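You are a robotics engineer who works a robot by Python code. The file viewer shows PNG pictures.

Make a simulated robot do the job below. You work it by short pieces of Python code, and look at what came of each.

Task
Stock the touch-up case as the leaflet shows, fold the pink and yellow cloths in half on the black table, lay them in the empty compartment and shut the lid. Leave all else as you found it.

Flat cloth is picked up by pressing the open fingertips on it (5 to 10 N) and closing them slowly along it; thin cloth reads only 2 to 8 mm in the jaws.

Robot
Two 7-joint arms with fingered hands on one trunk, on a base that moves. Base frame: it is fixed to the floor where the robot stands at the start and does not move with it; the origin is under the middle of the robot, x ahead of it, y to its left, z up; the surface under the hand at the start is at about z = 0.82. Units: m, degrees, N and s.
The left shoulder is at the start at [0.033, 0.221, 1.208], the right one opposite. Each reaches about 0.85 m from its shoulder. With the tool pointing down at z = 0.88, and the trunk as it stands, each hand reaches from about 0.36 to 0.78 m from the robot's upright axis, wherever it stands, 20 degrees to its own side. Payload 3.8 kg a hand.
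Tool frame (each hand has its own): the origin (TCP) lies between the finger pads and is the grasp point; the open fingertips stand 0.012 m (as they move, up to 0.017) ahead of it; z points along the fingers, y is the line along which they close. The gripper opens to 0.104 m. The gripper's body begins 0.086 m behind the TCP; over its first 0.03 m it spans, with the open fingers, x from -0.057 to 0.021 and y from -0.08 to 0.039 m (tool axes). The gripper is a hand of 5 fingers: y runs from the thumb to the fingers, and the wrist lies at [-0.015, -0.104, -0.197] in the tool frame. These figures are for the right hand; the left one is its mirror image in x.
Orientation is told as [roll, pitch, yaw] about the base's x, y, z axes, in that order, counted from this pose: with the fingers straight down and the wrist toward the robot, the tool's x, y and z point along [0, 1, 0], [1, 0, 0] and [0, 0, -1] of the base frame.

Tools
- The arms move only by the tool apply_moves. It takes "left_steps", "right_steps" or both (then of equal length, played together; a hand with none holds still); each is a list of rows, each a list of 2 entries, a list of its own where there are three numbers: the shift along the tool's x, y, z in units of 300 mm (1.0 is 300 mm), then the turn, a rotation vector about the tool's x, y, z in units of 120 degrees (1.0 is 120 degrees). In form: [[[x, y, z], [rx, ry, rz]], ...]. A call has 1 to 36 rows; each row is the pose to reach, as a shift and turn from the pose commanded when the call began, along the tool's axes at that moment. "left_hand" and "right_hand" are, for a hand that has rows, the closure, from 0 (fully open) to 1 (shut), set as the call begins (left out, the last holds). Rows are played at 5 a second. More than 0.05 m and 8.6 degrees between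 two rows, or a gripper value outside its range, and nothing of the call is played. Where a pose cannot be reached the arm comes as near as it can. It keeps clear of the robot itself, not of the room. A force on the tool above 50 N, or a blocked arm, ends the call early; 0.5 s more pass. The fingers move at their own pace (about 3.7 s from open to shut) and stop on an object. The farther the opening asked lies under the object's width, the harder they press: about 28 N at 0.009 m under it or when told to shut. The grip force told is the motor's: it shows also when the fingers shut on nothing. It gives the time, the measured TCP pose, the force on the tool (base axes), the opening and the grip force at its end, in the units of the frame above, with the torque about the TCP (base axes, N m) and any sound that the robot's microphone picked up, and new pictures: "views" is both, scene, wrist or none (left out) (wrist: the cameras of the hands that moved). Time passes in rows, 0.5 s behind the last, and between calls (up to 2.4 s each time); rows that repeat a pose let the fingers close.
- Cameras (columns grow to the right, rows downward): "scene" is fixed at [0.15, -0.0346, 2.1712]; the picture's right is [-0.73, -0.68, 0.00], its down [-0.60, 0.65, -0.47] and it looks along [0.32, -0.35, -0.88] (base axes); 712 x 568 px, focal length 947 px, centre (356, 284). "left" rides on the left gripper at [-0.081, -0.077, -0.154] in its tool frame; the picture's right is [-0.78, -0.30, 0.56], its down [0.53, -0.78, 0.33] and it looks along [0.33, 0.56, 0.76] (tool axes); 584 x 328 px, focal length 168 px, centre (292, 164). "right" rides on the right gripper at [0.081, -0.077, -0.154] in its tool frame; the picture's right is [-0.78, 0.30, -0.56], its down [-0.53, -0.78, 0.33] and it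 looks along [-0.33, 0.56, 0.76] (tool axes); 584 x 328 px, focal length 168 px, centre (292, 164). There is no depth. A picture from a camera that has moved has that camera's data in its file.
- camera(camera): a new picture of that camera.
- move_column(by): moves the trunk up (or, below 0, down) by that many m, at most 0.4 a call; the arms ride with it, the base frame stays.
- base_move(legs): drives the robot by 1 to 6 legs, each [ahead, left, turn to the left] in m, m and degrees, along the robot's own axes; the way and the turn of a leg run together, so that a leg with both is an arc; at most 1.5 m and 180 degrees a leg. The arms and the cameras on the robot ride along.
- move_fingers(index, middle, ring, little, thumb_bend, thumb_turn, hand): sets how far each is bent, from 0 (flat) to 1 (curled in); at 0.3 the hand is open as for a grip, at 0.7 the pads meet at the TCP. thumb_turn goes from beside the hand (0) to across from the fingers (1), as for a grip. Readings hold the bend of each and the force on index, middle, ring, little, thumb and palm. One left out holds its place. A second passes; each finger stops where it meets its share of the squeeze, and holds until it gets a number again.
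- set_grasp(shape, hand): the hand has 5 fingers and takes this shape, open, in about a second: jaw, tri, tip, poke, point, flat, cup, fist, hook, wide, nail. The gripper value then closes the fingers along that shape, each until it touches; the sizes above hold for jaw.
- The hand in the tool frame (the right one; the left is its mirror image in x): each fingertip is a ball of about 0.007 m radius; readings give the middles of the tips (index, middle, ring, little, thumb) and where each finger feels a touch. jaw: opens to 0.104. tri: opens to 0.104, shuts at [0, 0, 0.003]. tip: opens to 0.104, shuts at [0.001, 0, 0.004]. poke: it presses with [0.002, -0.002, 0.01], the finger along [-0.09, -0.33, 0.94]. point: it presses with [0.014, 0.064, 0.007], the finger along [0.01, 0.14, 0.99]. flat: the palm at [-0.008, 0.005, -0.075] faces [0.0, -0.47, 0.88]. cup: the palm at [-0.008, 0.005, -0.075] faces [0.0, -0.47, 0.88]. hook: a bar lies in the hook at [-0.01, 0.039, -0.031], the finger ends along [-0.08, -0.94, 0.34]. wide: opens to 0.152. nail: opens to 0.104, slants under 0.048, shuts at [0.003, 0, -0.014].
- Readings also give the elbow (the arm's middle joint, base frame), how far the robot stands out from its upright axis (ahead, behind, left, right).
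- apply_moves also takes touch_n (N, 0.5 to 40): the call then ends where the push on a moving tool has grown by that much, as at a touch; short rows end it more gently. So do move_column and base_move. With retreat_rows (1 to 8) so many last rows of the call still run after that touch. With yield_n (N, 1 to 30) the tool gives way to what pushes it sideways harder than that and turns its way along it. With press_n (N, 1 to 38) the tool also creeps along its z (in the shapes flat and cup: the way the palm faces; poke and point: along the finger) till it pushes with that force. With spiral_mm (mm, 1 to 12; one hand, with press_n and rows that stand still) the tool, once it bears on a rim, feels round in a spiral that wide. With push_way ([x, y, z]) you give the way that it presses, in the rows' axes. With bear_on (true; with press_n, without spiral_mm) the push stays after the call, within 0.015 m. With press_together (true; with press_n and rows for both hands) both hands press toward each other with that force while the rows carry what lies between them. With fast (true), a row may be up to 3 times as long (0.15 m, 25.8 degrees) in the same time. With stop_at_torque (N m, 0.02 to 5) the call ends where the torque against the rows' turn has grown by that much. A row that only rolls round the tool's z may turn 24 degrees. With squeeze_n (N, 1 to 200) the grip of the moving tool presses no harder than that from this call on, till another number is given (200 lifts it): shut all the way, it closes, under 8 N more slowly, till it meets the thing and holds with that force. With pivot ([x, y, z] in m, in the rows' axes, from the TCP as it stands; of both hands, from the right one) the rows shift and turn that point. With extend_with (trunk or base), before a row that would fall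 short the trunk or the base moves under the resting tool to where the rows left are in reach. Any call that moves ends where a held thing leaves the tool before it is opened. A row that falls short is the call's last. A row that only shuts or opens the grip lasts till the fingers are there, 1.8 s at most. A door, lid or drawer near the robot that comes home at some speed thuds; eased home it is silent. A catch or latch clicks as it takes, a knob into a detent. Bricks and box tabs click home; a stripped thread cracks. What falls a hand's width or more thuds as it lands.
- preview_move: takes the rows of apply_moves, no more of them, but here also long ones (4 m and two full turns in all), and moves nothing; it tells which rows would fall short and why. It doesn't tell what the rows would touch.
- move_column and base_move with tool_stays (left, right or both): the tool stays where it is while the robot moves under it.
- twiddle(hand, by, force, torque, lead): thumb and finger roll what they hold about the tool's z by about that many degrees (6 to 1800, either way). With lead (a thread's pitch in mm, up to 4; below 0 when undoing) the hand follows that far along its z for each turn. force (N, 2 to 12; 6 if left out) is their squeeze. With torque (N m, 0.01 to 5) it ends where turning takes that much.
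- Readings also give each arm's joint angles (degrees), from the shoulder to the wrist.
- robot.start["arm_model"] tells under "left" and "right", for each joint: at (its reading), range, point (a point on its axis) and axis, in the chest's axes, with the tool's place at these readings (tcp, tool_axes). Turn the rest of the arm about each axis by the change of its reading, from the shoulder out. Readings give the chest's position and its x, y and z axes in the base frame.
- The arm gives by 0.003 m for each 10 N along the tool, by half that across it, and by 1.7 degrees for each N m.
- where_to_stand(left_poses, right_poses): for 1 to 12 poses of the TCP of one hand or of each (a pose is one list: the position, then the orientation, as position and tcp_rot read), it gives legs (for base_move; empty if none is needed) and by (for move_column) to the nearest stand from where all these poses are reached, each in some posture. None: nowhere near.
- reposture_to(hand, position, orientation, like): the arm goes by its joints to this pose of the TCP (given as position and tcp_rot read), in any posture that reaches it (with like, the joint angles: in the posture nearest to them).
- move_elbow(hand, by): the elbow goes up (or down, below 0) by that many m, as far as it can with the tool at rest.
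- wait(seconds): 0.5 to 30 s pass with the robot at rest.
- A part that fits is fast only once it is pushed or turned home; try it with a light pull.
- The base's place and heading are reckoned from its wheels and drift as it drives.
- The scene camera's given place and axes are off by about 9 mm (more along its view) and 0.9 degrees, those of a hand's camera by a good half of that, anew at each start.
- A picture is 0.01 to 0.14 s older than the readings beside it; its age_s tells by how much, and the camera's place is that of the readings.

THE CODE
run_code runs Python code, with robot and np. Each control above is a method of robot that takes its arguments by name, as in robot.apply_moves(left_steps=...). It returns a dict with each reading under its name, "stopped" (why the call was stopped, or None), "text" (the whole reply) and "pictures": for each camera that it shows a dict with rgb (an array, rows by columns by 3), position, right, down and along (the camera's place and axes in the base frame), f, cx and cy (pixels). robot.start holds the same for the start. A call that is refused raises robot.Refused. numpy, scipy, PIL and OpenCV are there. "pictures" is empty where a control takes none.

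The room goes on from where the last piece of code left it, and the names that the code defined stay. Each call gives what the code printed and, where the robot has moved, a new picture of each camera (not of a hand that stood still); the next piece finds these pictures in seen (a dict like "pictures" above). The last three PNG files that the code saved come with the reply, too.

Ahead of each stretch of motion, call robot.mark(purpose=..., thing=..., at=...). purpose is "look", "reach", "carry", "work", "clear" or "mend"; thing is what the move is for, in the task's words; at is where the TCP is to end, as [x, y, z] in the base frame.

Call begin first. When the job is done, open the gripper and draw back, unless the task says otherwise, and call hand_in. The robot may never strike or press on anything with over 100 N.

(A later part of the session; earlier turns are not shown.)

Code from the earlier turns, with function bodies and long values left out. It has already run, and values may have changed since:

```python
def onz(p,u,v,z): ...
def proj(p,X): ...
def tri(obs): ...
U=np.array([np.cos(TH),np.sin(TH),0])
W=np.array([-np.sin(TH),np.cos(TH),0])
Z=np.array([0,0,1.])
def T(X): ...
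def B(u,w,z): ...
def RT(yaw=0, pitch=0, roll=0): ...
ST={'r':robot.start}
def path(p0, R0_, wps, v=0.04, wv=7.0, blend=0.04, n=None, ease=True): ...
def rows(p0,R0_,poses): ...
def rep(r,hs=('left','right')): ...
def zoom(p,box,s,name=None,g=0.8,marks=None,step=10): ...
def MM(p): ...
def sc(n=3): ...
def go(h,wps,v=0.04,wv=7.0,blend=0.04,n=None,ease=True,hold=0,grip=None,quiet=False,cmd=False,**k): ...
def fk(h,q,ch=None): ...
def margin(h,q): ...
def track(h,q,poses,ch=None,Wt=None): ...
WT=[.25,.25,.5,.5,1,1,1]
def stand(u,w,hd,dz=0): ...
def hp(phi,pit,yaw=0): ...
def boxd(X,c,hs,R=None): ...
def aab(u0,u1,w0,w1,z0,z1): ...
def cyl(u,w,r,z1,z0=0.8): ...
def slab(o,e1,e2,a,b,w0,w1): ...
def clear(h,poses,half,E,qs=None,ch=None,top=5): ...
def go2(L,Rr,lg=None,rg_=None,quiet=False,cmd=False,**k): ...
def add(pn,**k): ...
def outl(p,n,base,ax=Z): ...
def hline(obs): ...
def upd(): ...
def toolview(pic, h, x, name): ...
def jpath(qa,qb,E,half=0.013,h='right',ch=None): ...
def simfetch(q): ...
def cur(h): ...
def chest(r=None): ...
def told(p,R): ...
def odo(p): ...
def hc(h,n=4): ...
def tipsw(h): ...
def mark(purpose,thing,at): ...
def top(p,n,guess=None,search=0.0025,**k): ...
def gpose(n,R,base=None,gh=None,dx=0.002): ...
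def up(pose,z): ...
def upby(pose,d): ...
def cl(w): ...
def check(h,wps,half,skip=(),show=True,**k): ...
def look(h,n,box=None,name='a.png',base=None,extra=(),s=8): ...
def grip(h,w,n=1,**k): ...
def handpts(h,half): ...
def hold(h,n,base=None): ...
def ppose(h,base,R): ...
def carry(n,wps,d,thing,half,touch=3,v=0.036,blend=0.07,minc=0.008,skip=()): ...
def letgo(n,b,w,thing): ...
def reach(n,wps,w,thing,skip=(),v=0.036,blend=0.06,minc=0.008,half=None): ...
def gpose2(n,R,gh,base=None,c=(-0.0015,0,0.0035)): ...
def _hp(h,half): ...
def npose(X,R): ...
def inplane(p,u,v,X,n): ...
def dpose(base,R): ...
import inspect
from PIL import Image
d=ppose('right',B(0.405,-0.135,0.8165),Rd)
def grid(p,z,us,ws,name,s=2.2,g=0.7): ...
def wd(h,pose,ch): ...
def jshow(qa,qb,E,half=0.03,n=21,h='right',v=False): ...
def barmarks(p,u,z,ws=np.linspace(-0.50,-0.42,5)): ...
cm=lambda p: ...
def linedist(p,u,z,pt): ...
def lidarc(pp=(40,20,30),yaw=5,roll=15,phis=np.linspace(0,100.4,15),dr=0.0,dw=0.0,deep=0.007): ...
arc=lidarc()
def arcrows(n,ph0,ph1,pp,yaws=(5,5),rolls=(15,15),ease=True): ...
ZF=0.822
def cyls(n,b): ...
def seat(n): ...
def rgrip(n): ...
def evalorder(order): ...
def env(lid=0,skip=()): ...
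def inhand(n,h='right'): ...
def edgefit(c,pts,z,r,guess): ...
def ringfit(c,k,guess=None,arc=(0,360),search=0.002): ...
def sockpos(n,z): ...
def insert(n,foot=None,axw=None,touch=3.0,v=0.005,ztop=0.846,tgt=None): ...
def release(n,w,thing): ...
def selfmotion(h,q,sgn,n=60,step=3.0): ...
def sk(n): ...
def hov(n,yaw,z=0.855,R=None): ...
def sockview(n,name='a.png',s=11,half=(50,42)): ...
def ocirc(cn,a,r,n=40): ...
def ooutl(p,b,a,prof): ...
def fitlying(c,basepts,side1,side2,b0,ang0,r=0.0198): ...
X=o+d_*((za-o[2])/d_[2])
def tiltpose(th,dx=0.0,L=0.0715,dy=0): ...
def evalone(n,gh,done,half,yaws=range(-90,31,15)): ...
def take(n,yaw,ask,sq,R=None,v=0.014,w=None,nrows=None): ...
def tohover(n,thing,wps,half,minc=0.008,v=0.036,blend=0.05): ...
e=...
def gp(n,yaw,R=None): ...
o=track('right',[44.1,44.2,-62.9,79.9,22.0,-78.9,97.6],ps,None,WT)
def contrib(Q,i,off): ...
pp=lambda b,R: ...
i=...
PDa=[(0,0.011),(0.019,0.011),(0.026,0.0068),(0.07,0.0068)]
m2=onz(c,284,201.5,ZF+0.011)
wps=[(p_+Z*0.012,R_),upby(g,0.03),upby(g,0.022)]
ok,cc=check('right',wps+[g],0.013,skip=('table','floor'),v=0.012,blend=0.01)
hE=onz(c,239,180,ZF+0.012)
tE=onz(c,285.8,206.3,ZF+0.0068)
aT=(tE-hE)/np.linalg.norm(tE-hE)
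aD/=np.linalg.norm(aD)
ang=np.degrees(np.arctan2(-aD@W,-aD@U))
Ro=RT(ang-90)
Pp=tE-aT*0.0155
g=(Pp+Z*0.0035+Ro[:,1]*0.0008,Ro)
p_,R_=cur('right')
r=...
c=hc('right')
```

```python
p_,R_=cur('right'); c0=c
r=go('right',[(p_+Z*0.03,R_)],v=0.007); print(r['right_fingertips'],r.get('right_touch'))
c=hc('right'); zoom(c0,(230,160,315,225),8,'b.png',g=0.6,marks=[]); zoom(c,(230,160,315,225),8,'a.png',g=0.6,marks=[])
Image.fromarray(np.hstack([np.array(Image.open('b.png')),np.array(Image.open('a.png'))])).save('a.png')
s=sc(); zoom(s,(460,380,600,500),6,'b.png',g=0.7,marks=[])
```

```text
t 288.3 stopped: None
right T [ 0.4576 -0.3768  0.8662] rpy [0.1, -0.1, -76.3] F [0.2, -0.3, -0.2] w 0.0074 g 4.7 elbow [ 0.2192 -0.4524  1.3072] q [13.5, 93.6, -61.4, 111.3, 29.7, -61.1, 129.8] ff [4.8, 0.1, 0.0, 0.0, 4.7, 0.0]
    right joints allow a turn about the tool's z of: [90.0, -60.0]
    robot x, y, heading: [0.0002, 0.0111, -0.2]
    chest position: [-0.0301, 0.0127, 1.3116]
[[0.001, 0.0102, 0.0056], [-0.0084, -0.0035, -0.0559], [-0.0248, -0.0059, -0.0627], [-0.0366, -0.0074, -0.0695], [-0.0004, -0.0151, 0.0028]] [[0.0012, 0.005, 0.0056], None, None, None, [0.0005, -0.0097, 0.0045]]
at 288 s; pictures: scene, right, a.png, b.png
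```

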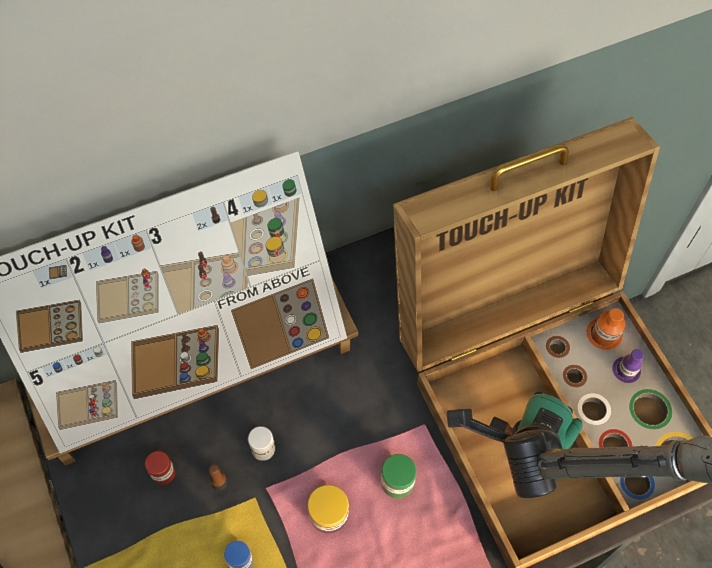

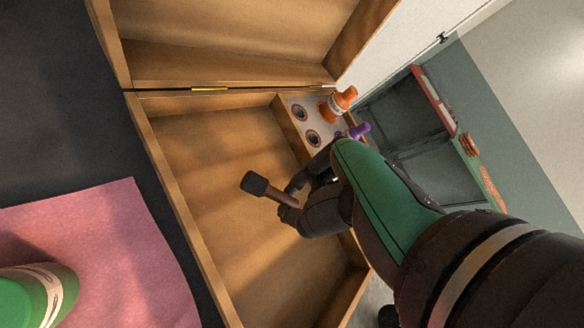

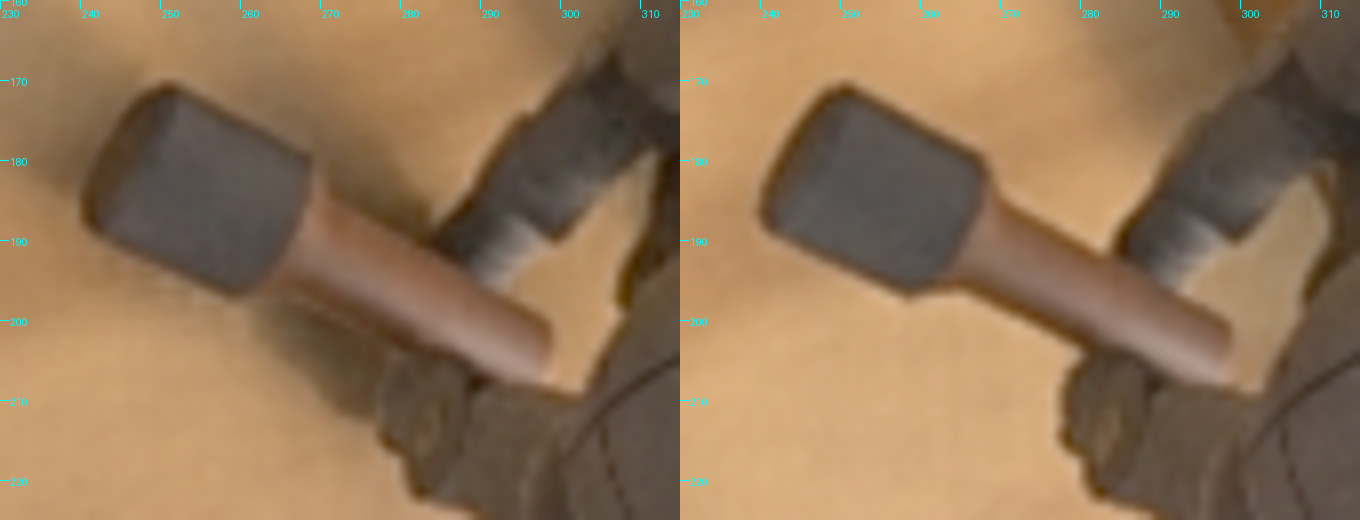

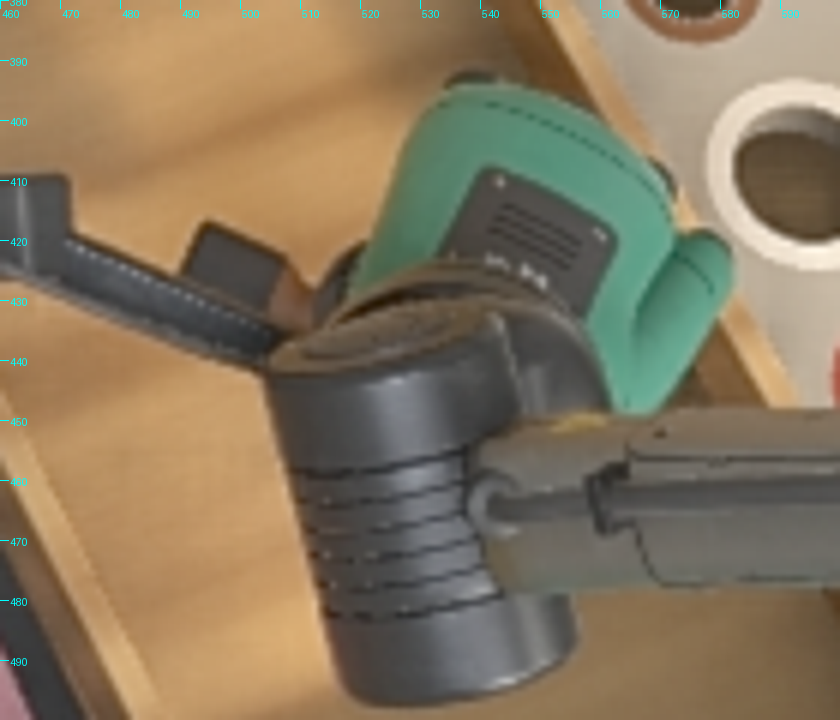

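```python
p_,R_=cur('right'); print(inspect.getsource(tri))
def ray(p,uv): o=np.array(p['position']); d=onz(p,*uv,0.8)-o; return o,d/np.linalg.norm(d)
def tri2(rs):
    A=sum(np.eye(3)-np.outer(d,d) for o,d in rs); b=sum((np.eye(3)-np.outer(d,d))@o for o,d in rs); X=np.linalg.solve(A,b); return X,[round(float(np.linalg.norm(np.cross(X-o,d))),4) for o,d in rs]
X,e=tri2([ray(c,(245.3,179.8)),ray(s,(492.3,421))]); print((R_.T@(X-p_)).round(4),e)
PN=np.array([0.0005,-0.002,0.005]); o,d=ray(c,(245.3,179.8)); ts=np.linspace(0.1,0.25,1501); XX=(o+ts[:,None]*d-p_)@R_; i=np.argmin(np.abs(XX[:,2]-0.0012)); print(XX[i].round(4))
Ld=0.0535; u0=0.47; WW=-0.292
def piv(th,roll,gap=0.0):
    t=np.radians(th); R=RT(-2,0,roll); X=B(u0,WW-gap-(Ld*np.sin(t)+0.011*np.cos(t)),0.828+Ld*np.cos(t)+0.011*np.sin(t)); return (X-R@PN,R)
a0=piv(49,-45,0.012); wps=[(B(0.462,-0.37,0.885),RT(-30,0,-22)),a0]
arc=[piv(49*(1-t),-45*(1-t),0.0015*t) for t in np.linspace(0,1,13)]
check('right',wps+arc,0.007,skip=('table',),v=0.02,wv=6,blend=0.003)
o=track('right',ST['r']['right_joint angles'],path(p_,R_,wps,v=0.02)+arc,None,WT); print([a.round(0).tolist() for a,e in o[::4]])
```

```text
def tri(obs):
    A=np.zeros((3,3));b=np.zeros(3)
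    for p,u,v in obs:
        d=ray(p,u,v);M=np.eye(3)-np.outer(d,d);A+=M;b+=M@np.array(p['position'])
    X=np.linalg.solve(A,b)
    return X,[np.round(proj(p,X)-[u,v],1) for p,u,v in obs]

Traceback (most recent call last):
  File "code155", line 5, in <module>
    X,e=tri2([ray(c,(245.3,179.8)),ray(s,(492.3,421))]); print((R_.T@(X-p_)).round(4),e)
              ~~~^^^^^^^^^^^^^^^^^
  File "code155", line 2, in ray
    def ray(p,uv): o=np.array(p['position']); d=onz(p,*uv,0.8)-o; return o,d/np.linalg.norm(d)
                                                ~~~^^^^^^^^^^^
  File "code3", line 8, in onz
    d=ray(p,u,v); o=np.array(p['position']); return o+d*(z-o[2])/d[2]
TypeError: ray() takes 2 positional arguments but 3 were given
at 288 s; pictures: none, as the robot has not moved
```

```python
def ray(p,u,v):
    d=np.array(p['along'])+(u-p['cx'])/p['f']*np.array(p['right'])+(v-p['cy'])/p['f']*np.array(p['down']); return d/np.linalg.norm(d)
for p in (c,s):
    for uv in [(100,50),(500,300)]: print(proj(p,np.array(p['position'])+0.3*ray(p,*uv)))
```

```text
[99.9860152  50.01734139]
[500.02147908 300.00091171]
[99.99403468 50.00584369]
[499.98768752 300.02981321]
at 288 s; pictures: none, as the robot has not moved
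```

```python
X,e=tri([(c,245.3,179.8),(s,492.3,421)]); print((R_.T@(X-p_)).round(4),e)
PN=np.array([0.0005,-0.002,0.005]); o=np.array(c['position']); d=ray(c,245.3,179.8); ts=np.linspace(0.1,0.25,1501); XX=(o+ts[:,None]*d-p_)@R_; i=np.argmin(np.abs(XX[:,2]-0.0012)); print(XX[i].round(4))
Ld=0.0535; u0=0.47; WW=-0.292
def piv(th,roll,gap=0.0):
    t=np.radians(th); R=RT(-2,0,roll); X=B(u0,WW-gap-(Ld*np.sin(t)+0.011*np.cos(t)),0.828+Ld*np.cos(t)+0.011*np.sin(t)); return (X-R@PN,R)
a0=piv(49,-45,0.012); wps=[(B(0.462,-0.37,0.885),RT(-30,0,-22)),a0]
arc=[piv(49*(1-t),-45*(1-t),0.0015*t) for t in np.linspace(0,1,13)]
check('right',wps+arc[::3],0.007,skip=('table',),v=0.02,wv=6,blend=0.003)
o=track('right',ST['r']['right_joint angles'],path(p_,R_,wps,v=0.02)+arc,None,WT); print([a.round(0).tolist() for a,e in o[::4]])
```

```text
[ 0.0533 -0.0028  0.0037] [array([ 0.7, -1.7]), array([-0.4,  1.3])]
[ 0.0536 -0.0058  0.0012]
22 rows ['every row is in reach'] [('cL', (0.026, 21, 0)), ('floor', (0.033, 0, 24)), ('div', (0.062, 0, 21)), ('green', (0.068, 12, 30))] q [ 14. 100. -63. 116.  11. -32. 104.] minmarg 26.0 q6 84.0
[[14.0, 93.0, -61.0, 111.0, 30.0, -62.0, 127.0], [15.0, 89.0, -57.0, 111.0, 29.0, -72.0, 99.0], [15.0, 81.0, -58.0, 111.0, 13.0, -81.0, 79.0], [16.0, 76.0, -60.0, 111.0, 4.0, -85.0, 69.0], [15.0, 86.0, -59.0, 116.0, 12.0, -70.0, 79.0], [14.0, 95.0, -60.0, 118.0, 15.0, -51.0, 90.0], [14.0, 100.0, -63.0, 116.0, 11.0, -32.0, 104.0]]
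at 288 s; pictures: scene
```

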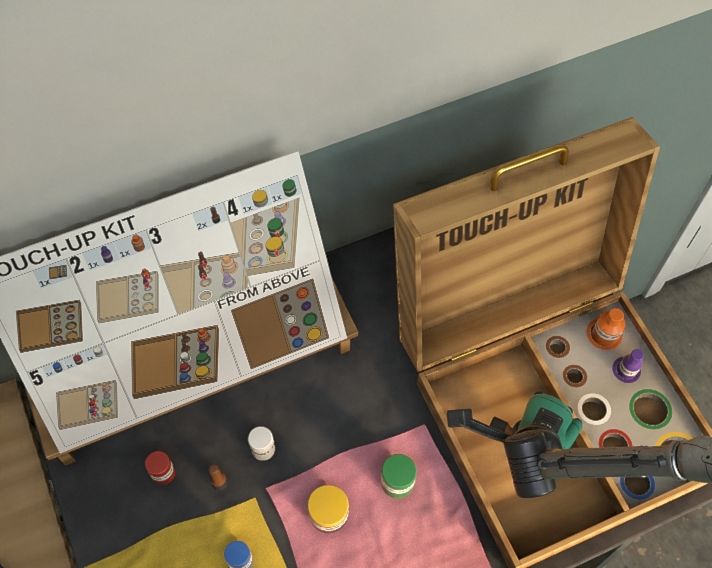

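```python
a0=piv(49,-45,0.005); wps=[(B(0.462,-0.37,0.885),RT(-30,0,-22)),a0]
r=go('right',wps,v=0.02,wv=6,blend=0.02); print(r['right_fingertips'],r.get('right_touch'))
def rodview(th=None,name='a.png'):
    c=hc('right'); p_,R_=cur('right'); pin=p_+R_@PN; mk=[proj(c,np.array([B(u,WW,z) for u in (0.42,0.53)])) for z in (0.8237,0.853)]
    if th is not None:
        t=np.radians(th); a=-W*np.sin(t)+Z*np.cos(t); mk+=ooutl(c,pin-a*Ld,a,PDa)
    zoom(c,(215,150,325,240),10,name,g=0.7,marks=mk); return c
c=rodview(49); s=sc(); zoom(s,(430,400,550,510),8,'s.png',g=0.7,marks=[])
```

```text
t 291.6 stopped: None
right T [ 0.4717 -0.3378  0.8758] rpy [-44.8, 0.1, -24.9] F [-0.4, -1.3, -0.2] w 0.0074 g 4.8 elbow [ 0.2344 -0.4298  1.2262] q [16.7, 76.7, -61.4, 111.1, 4.8, -84.2, 69.5] ff [4.8, 0.0, 0.0, 0.0, 4.8, 0.0]
    right joints allow a turn about the tool's z of: [50.0, -230.0]
    robot x, y, heading: [0.0002, 0.0111, -0.2]
    chest position: [-0.0301, 0.0127, 1.3116]
[[0.001, 0.0102, 0.0056], [-0.0084, -0.0035, -0.0559], [-0.0248, -0.0059, -0.0627], [-0.0366, -0.0074, -0.0695], [-0.0004, -0.0151, 0.0028]] [[0.0005, 0.0051, 0.0056], None, None, None, [0.0006, -0.0089, 0.0045]]
at 292 s; pictures: scene, right, a.png, s.png
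```

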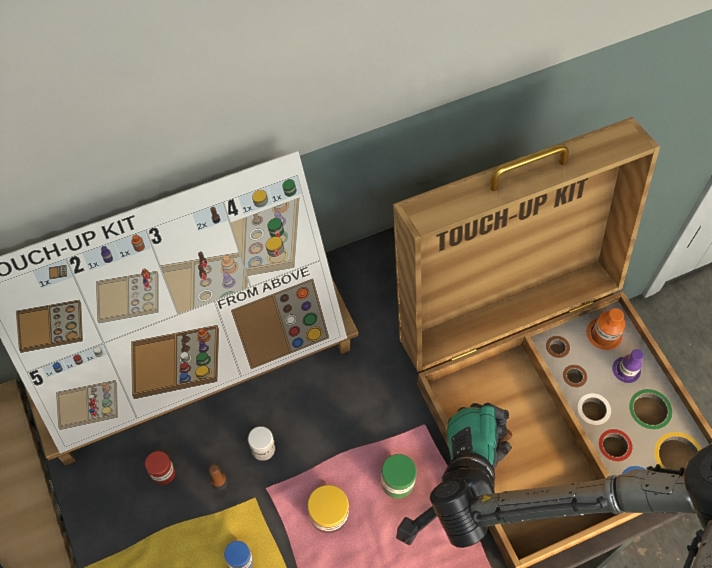

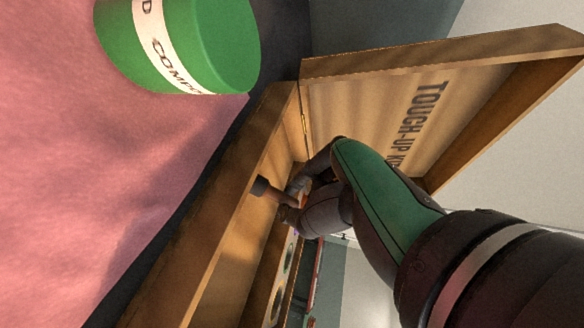

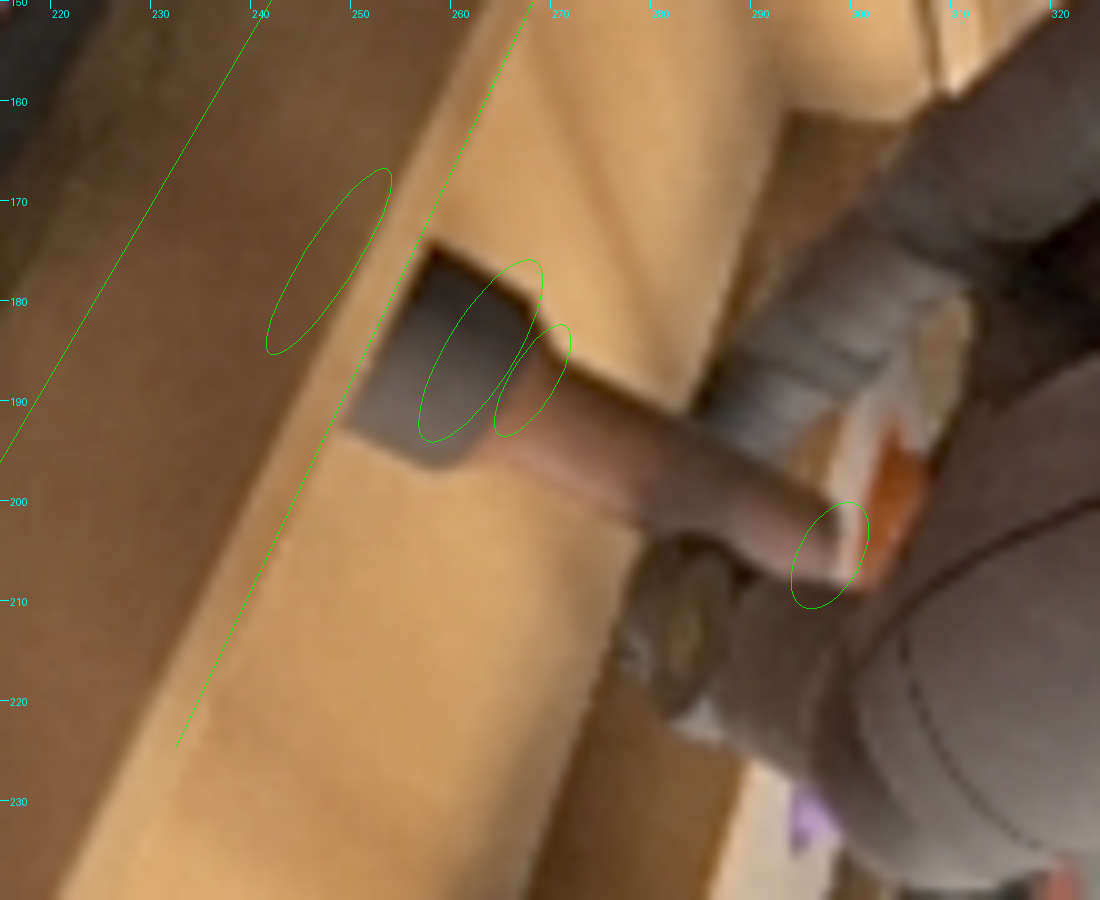

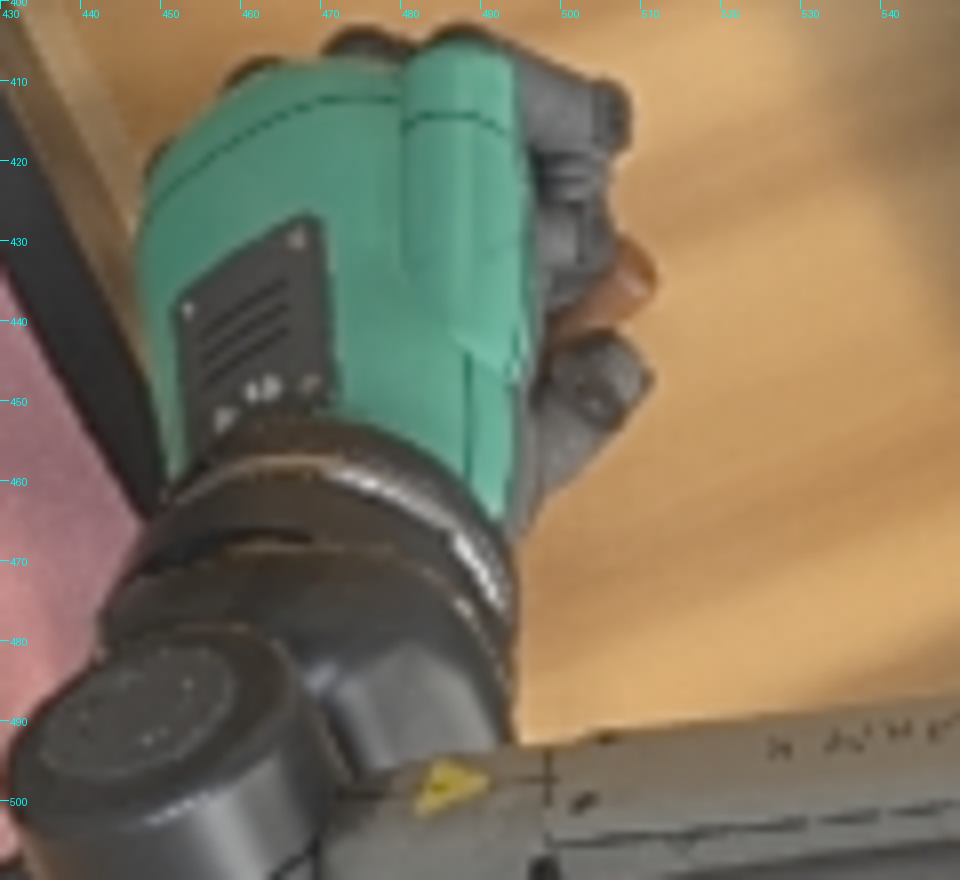

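```python
p_,R_=cur('right'); n=15; k=np.arange(n)+0.5; sp=np.minimum(1,np.minimum(k+0.3,n-k+0.1)/2.2); ts=np.cumsum(sp)/sp.sum()
ps=[piv(49,-45,0.002)]+[piv(49*(1-t),-45*(1-t),0.001*t) for t in ts]
r=robot.apply_moves(right_steps=rows(p_,R_,ps)); ST['r']=r; rep(r,('right',)); print(r['right_fingertips'],r.get('right_touch'))
c=rodview(0); s=sc(); zoom(s,(430,400,550,510),8,'s.png',g=0.7,marks=[])
```

```text
t 294.8 stopped: stopped in row 15 (right hand): the held thing left the tool; the commanded pose is now the measured one
right T [ 0.4718 -0.3028  0.8869] rpy [-2.2, -0.1, -25.1] F [0.4, -0.7, 0.0] w 0.0015 g 0.0 elbow [ 0.2115 -0.4545  1.3349] q [14.2, 99.3, -63.3, 116.8, 12.0, -35.1, 101.8] ff [0.1, 0.0, 0.0, 0.1, 0.0, 0.0]
    right joints allow a turn about the tool's z of: [130.0, -80.0]
    robot x, y, heading: [0.0002, 0.0111, -0.2]
    chest position: [-0.0301, 0.0127, 1.3116]
    stopped in row 15 (right hand): the held thing left the tool; the commanded pose is now the measured one
[[0.0009, 0.0049, 0.0046], [-0.0091, -0.0044, -0.0497], [-0.0254, -0.0068, -0.0571], [-0.0356, -0.0079, -0.0628], [0.0003, -0.0109, 0.0035]] None
at 295 s; pictures: scene, right, a.png, s.png
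```

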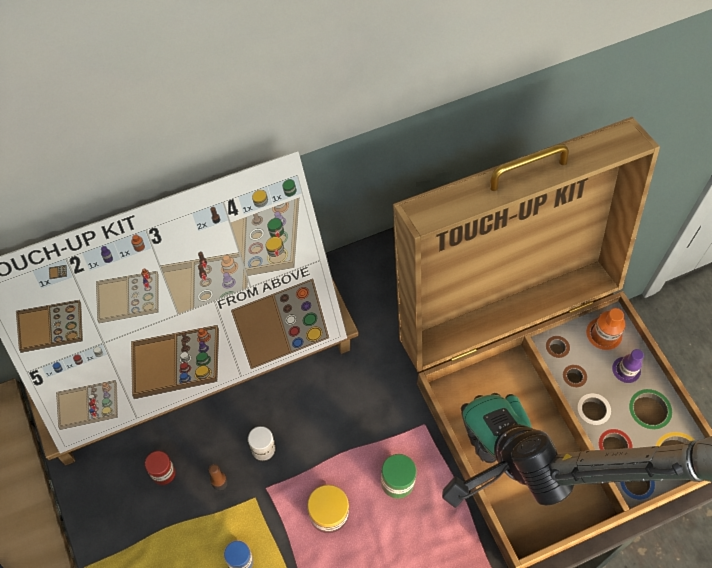

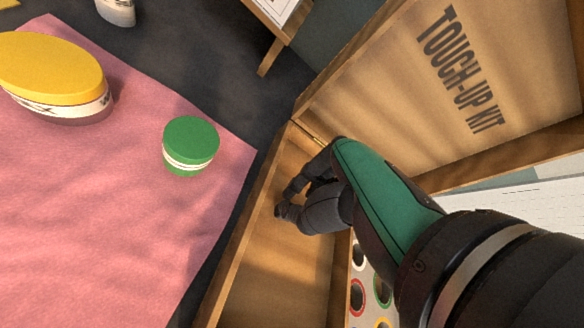

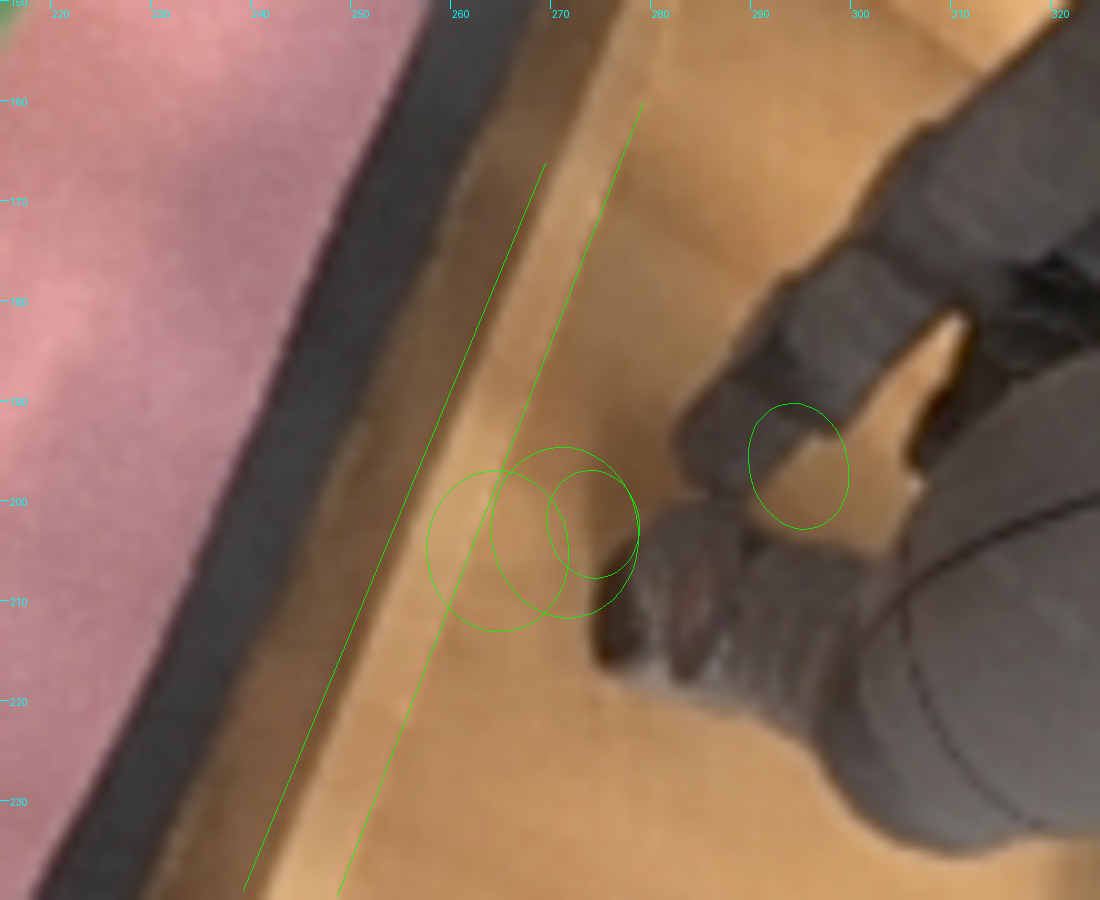

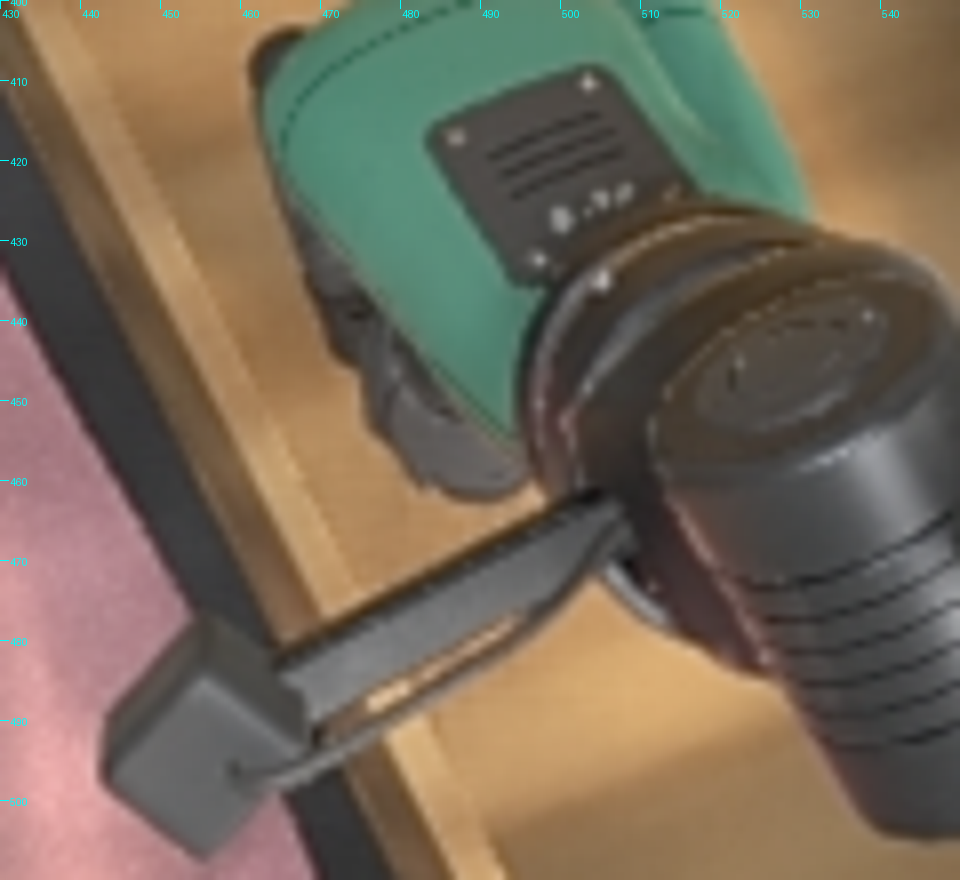

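```python
a1=onz(c,276,217,ZF+0.0137); a2=onz(c,291,221.7,ZF+0.0137); print(T(a1),T(a2))
p_,R_=cur('right'); q=np.array(ST['r']['right_joint angles'])
dirn=(a2-a1)/np.linalg.norm(a2-a1); nrm=np.cross(Z,dirn); nrm*=np.sign(nrm@U); hE=a1+nrm*0.011; print(T(hE),T(dirn))
ang=np.degrees(np.arctan2(-dirn@W,-dirn@U)); Pp=hE+dirn*0.054; Pp[2]=ZF+0.0095
for roll in (25,30,35):
    Ro=RT(ang-90,0,roll); g=(Pp-Ro[:,2]*0.004,Ro)
    print(roll); check('right',[upby(g,0.03),g],0.013,skip=('table',),v=0.02,blend=0.01)
qg=track('right',q,path(p_,R_,[upby(g,0.03),g],v=0.02),None,WT)[-1][0]
for yaw,X in [(0,B(0.48,-0.425,0.8775)),(15,B(0.50,-0.43,0.8775)),(-15,B(0.46,-0.425,0.8775))]:
    Re=RT(yaw,0,-64); e_=(X-Re[:,2]*0.004,Re); ps=path(*g,[upby(g,0.05),upby(e_,0.015),e_],v=0.02); o=track('right',qg,ps,None,WT); Q=[a for a,e in o]
    print(yaw,Q[-1].round(0),max(e for a,e in o).round(4),T(fk('right',Q[-1])[2][3]).round(2),clear('right',ps[4:],0.007,env(100.4),Q[4:],top=4))
```

```text
[ 0.4599 -0.3244  0.8357] [ 0.4632 -0.3499  0.8357]
[ 0.4708 -0.323   0.8357] [ 0.1286 -0.9917  0.    ]
25
8 rows ['every row is in reach'] [('floor', (0.001, 7, 24)), ('div', (0.023, 7, 22)), ('cL', (0.028, 0, 0)), ('foam', (0.033, 7, 20))] q [  85.   91. -146.   79.   34.   26.   83.] minmarg 1.0 q6 30.0
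30
9 rows ['every row is in reach'] [('floor', (0.001, 8, 24)), ('div', (0.016, 8, 38)), ('cL', (0.028, 0, 0)), ('foam', (0.029, 8, 22))] q [  81.   87. -147.   74.   41.   35.   83.] minmarg 0.0 q6 35.0
35
9 rows ['every row is in reach'] [('floor', (0.001, 8, 24)), ('div', (0.008, 8, 38)), ('foam', (0.023, 8, 38)), ('cL', (0.028, 0, 0))] q [  74.   82. -146.   68.   47.   44.   85.] minmarg 1.0 q6 44.0
0 [ -4.  71. -42. 101. -11. -87.  56.] 0.0003 [ 0.21 -0.43  1.19] [('cL', (0.037, 15, 48)), ('table', (0.039, 15, 48)), ('div', (0.039, 0, 21)), ('floor', (0.04, 0, 24))]
15 [ 17.  81. -73. 103. -16. -76.  65.] 0.0002 [ 0.23 -0.44  1.24] [('cL', (0.009, 15, 48)), ('div', (0.033, 15, 24)), ('floor', (0.037, 15, 48)), ('table', (0.039, 15, 48))]
-15 [-60. 108.   2. 112.  24. -84.  85.] 0.0672 [ 0.28 -0.41  1.33] [('green', (0.019, 15, 48)), ('div', (0.037, 15, 0)), ('table', (0.039, 15, 48)), ('floor', (0.04, 0, 24))]
at 295 s; pictures: scene
```

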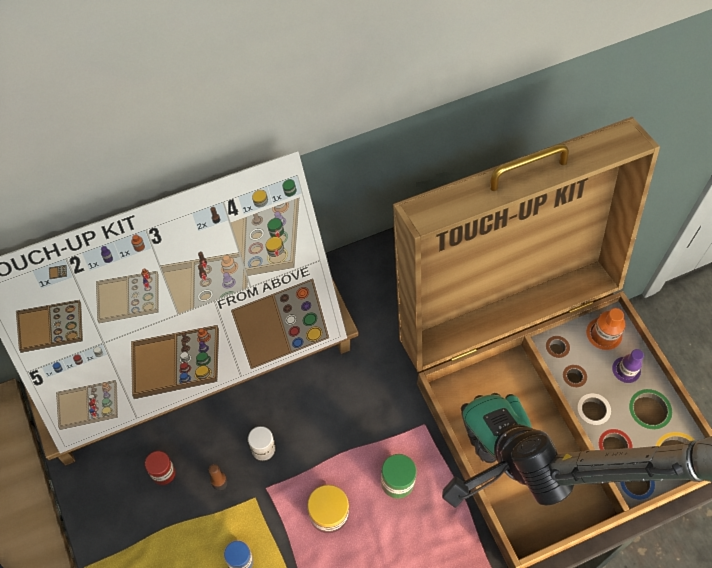

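```python
RP=25
Ro=RT(ang-90,0,RP); g=(Pp-Ro[:,2]*0.004,Ro); hv=upby(g,0.025)
ok,cc=check('right',[hv],0.013,skip=('table',),v=0.015,wv=4)
if ok:
    r=go('right',[hv],v=0.015,wv=4,grip=cl(0.026)); print(r['right_fingertips'])
    c=hc('right'); aT=dirn*np.cos(0.075)-Z*np.sin(0.075)
    zoom(c,(205,140,315,230),10,'a.png',g=0.7,marks=ooutl(c,hE,aT,PDa)+list(proj(c,tipsw('right'))))
    s=sc(); zoom(s,(450,390,570,500),8,'s.png',g=0.7,marks=ooutl(s,hE,aT,PDa))
```

```text
10 rows ['every row is in reach'] [('floor', (0.026, 9, 24)), ('cL', (0.027, 0, 0)), ('div', (0.033, 9, 21)), ('foam', (0.044, 9, 21))] q [  98.  100. -147.   83.    3.   22.  106.] minmarg 0.0 q6 32.0
t 297.5 stopped: None
right T [ 0.4775 -0.3748  0.8598] rpy [25.1, 0.1, -15.6] F [0.6, 0.2, 0.6] w 0.0242 g 0.1 elbow [ 0.1729 -0.4687  1.2821] q [96.9, 100.3, -146.4, 83.3, 3.3, 22.3, 105.9] ff [0.0, 0.0, 0.0, 0.1, 0.0, 0.0]
    right joints allow a turn about the tool's z of: [20.0, -70.0]
    robot x, y, heading: [0.0002, 0.0111, -0.2]
    chest position: [-0.0301, 0.0126, 1.3112]
[[-0.0002, 0.0199, 0.0039], [-0.009, -0.0041, -0.0475], [-0.0246, -0.0063, -0.0556], [-0.0374, -0.0089, -0.0615], [0.0004, -0.0207, 0.003]]
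at 298 s; pictures: scene, right, a.png, s.png
```

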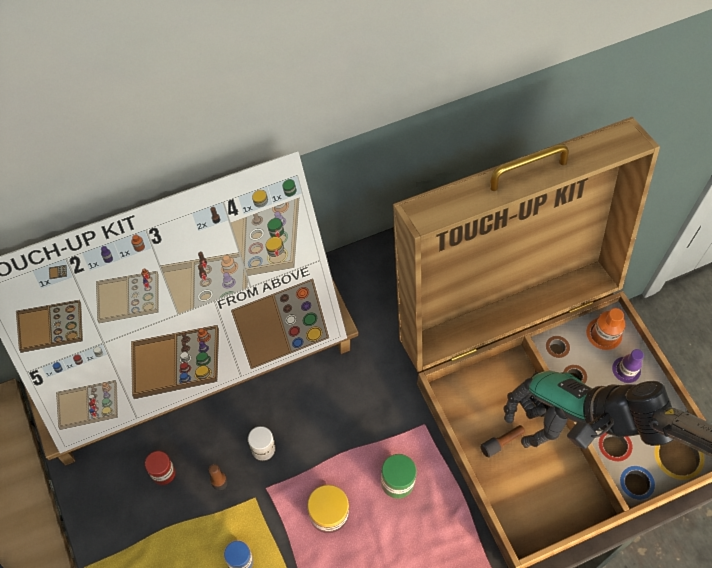

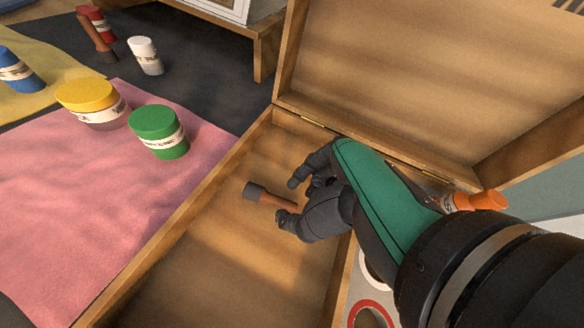

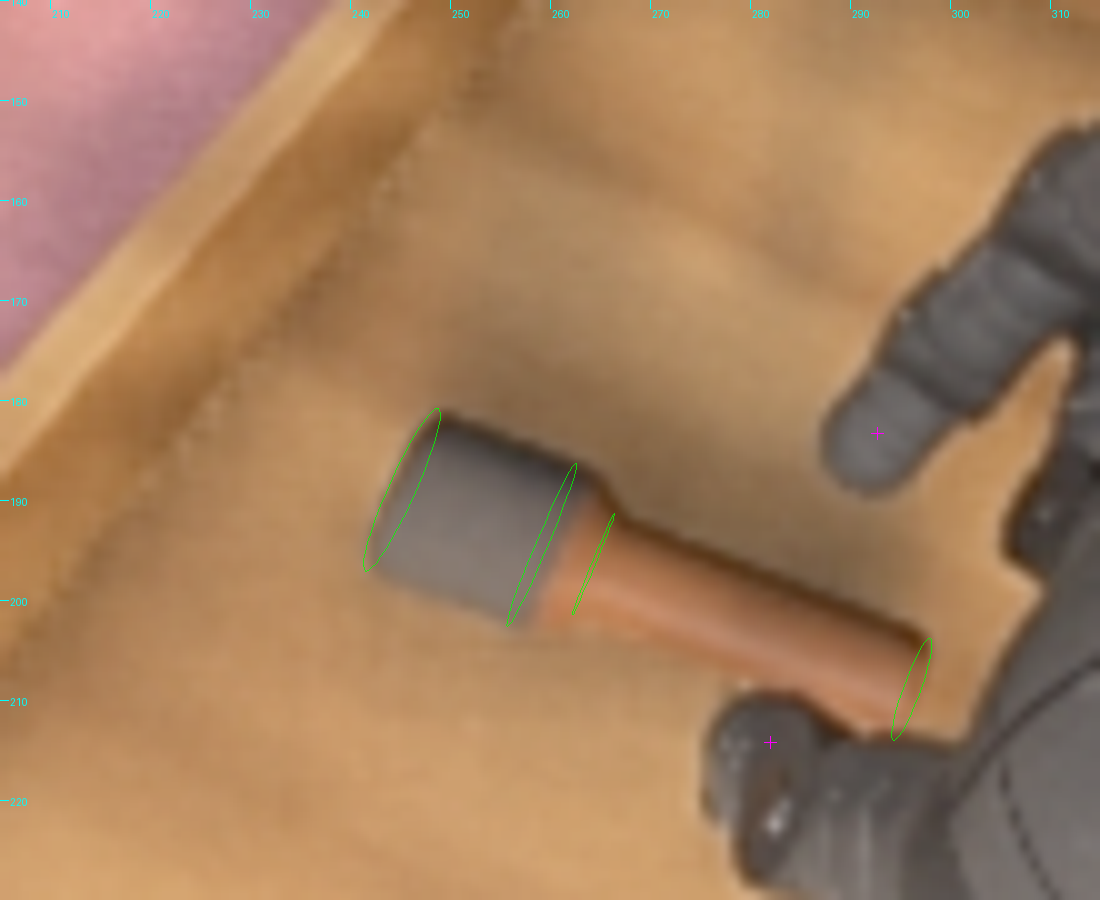

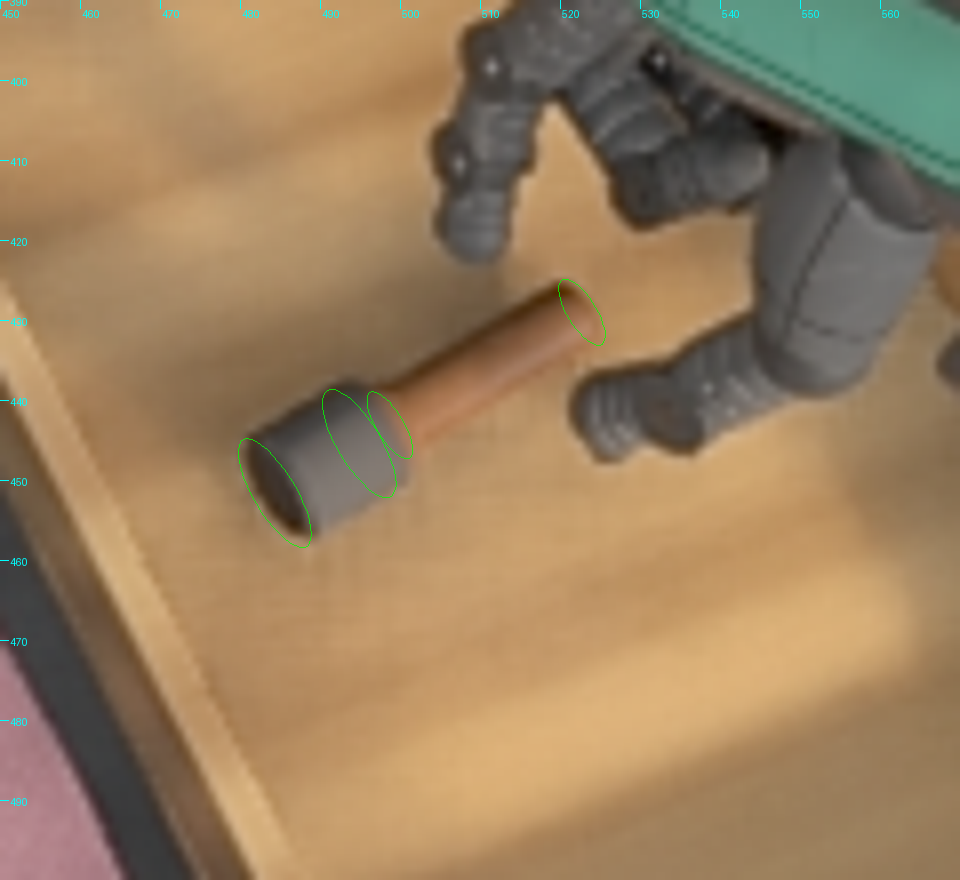

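```python
Pp=hE+dirn*0.0525; Pp[2]=ZF+0.009; g=(Pp-Ro[:,2]*0.004+Ro[:,1]*0.001,Ro)
ok,cc=check('right',[upby(g,0.005),upby(g,-0.004)],0.013,skip=('table','floor'),v=0.004,ease=False)
if ok:
    r=go('right',[upby(g,0.005),upby(g,-0.004)],v=0.004,ease=False,touch_n=2.2,blend=0.002); print(r.get('right_touch'))
    p_,R_=cur('right'); print('dz',(p_-g[0])[2])
    if r['stopped'] and abs(p_[2]-g[0][2])<0.004 and max(r['right_finger forces'][1:4])<0.3:
        r=grip('right',0.0,n=2,squeeze_n=5); print(r.get('right_touch'))
    c=hc('right'); zoom(c,(210,140,320,230),10,'a.png',g=0.7,marks=ooutl(c,hE,aT,PDa)+list(proj(c,tipsw('right'))))
```

```text
8 rows ['every row is in reach'] [('div', (0.021, 7, 38)), ('foam', (0.033, 7, 22)), ('cL', (0.071, 7, 0)), ('cB', (0.075, 6, 3))] q [  84.   89. -146.   78.   38.   26.   80.] minmarg 1.0 q6 26.0
t 299.6 stopped: stopped in row 8 (right hand): the force on the tool changed by as much as was asked; the commanded pose now lies on the row's line, as far along as the tool got
right T [ 0.4792 -0.3731  0.8385] rpy [25.1, 0.1, -15.7] F [0.6, -0.4, 2.6] w 0.0248 g 0.1 elbow [ 0.2086 -0.4557  1.286 ] q [88.0, 92.0, -147.1, 79.5, 30.4, 24.8, 85.9] ff [0.0, 0.1, 0.0, 0.0, 1.8, 0.0]
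    right joints allow a turn about the tool's z of: [20.0, -60.0]
    robot x, y, heading: [0.0002, 0.0111, -0.2]
    chest position: [-0.0302, 0.0128, 1.3113]
    stopped in row 8 (right hand): the force on the tool changed by as much as was asked; the commanded pose now lies on the row's line, as far along as the tool got
[None, None, None, None, [-0.0058, -0.0236, 0.0117]]
dz 0.0038747688518534495
t 301.3 None w 0.0034 g 2.9 ff [4.2, 0.0, 0.0, 0.0, 5.7, 0.0] F [0.2, -0.2, 3.7] [[0.0008, 0.0114, 0.005], [-0.0088, -0.0022, -0.0534], [-0.0253, -0.0065, -0.0617], [-0.0359, -0.0069, -0.0685], [0.0011, -0.0136, 0.0044]]
[[0.0013, 0.0065, 0.0052], None, None, None, [-0.0005, -0.0101, 0.0062]]
at 301 s; pictures: scene, right, a.png
```

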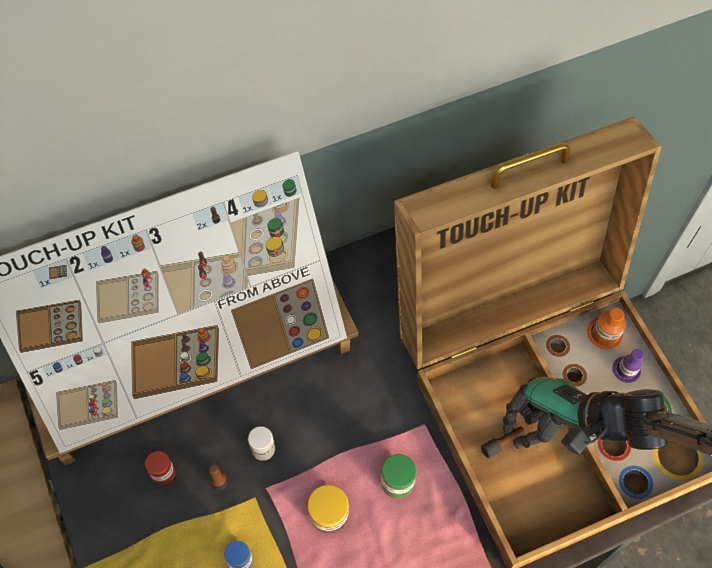

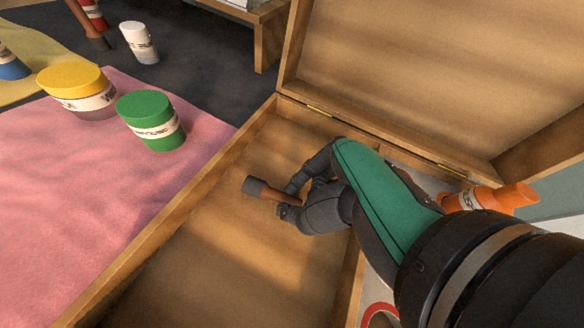

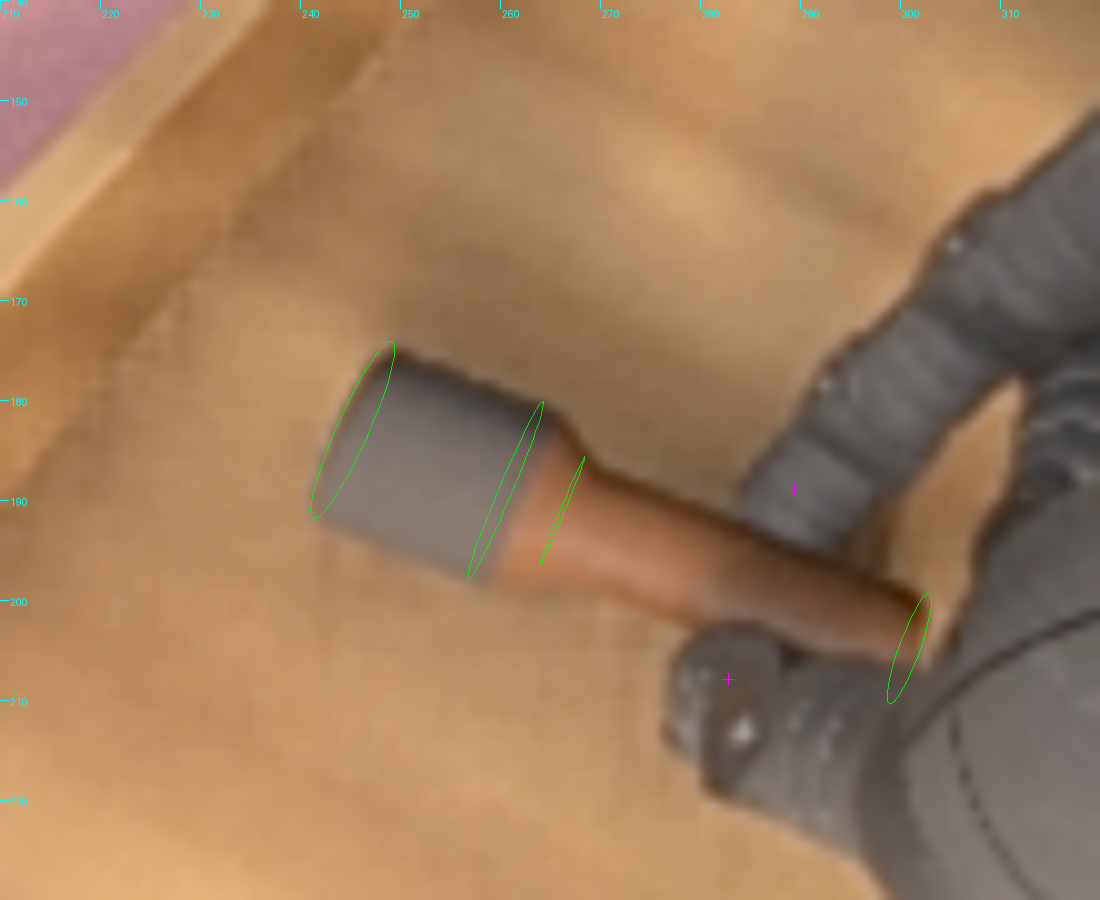

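```python
import inspect
c=hc('right'); s=sc()
zoom(c,(0,0,584,328),2.2,'a.png',step=50)
zoom(s,(300,100,712,480),3,'b.png',step=50)
print(T(hE),dirn)
```

```text
[ 0.4708 -0.323   0.8357] [-0.2690658 -0.9631218  0.       ]
at 301 s; pictures: a.png, b.png
```

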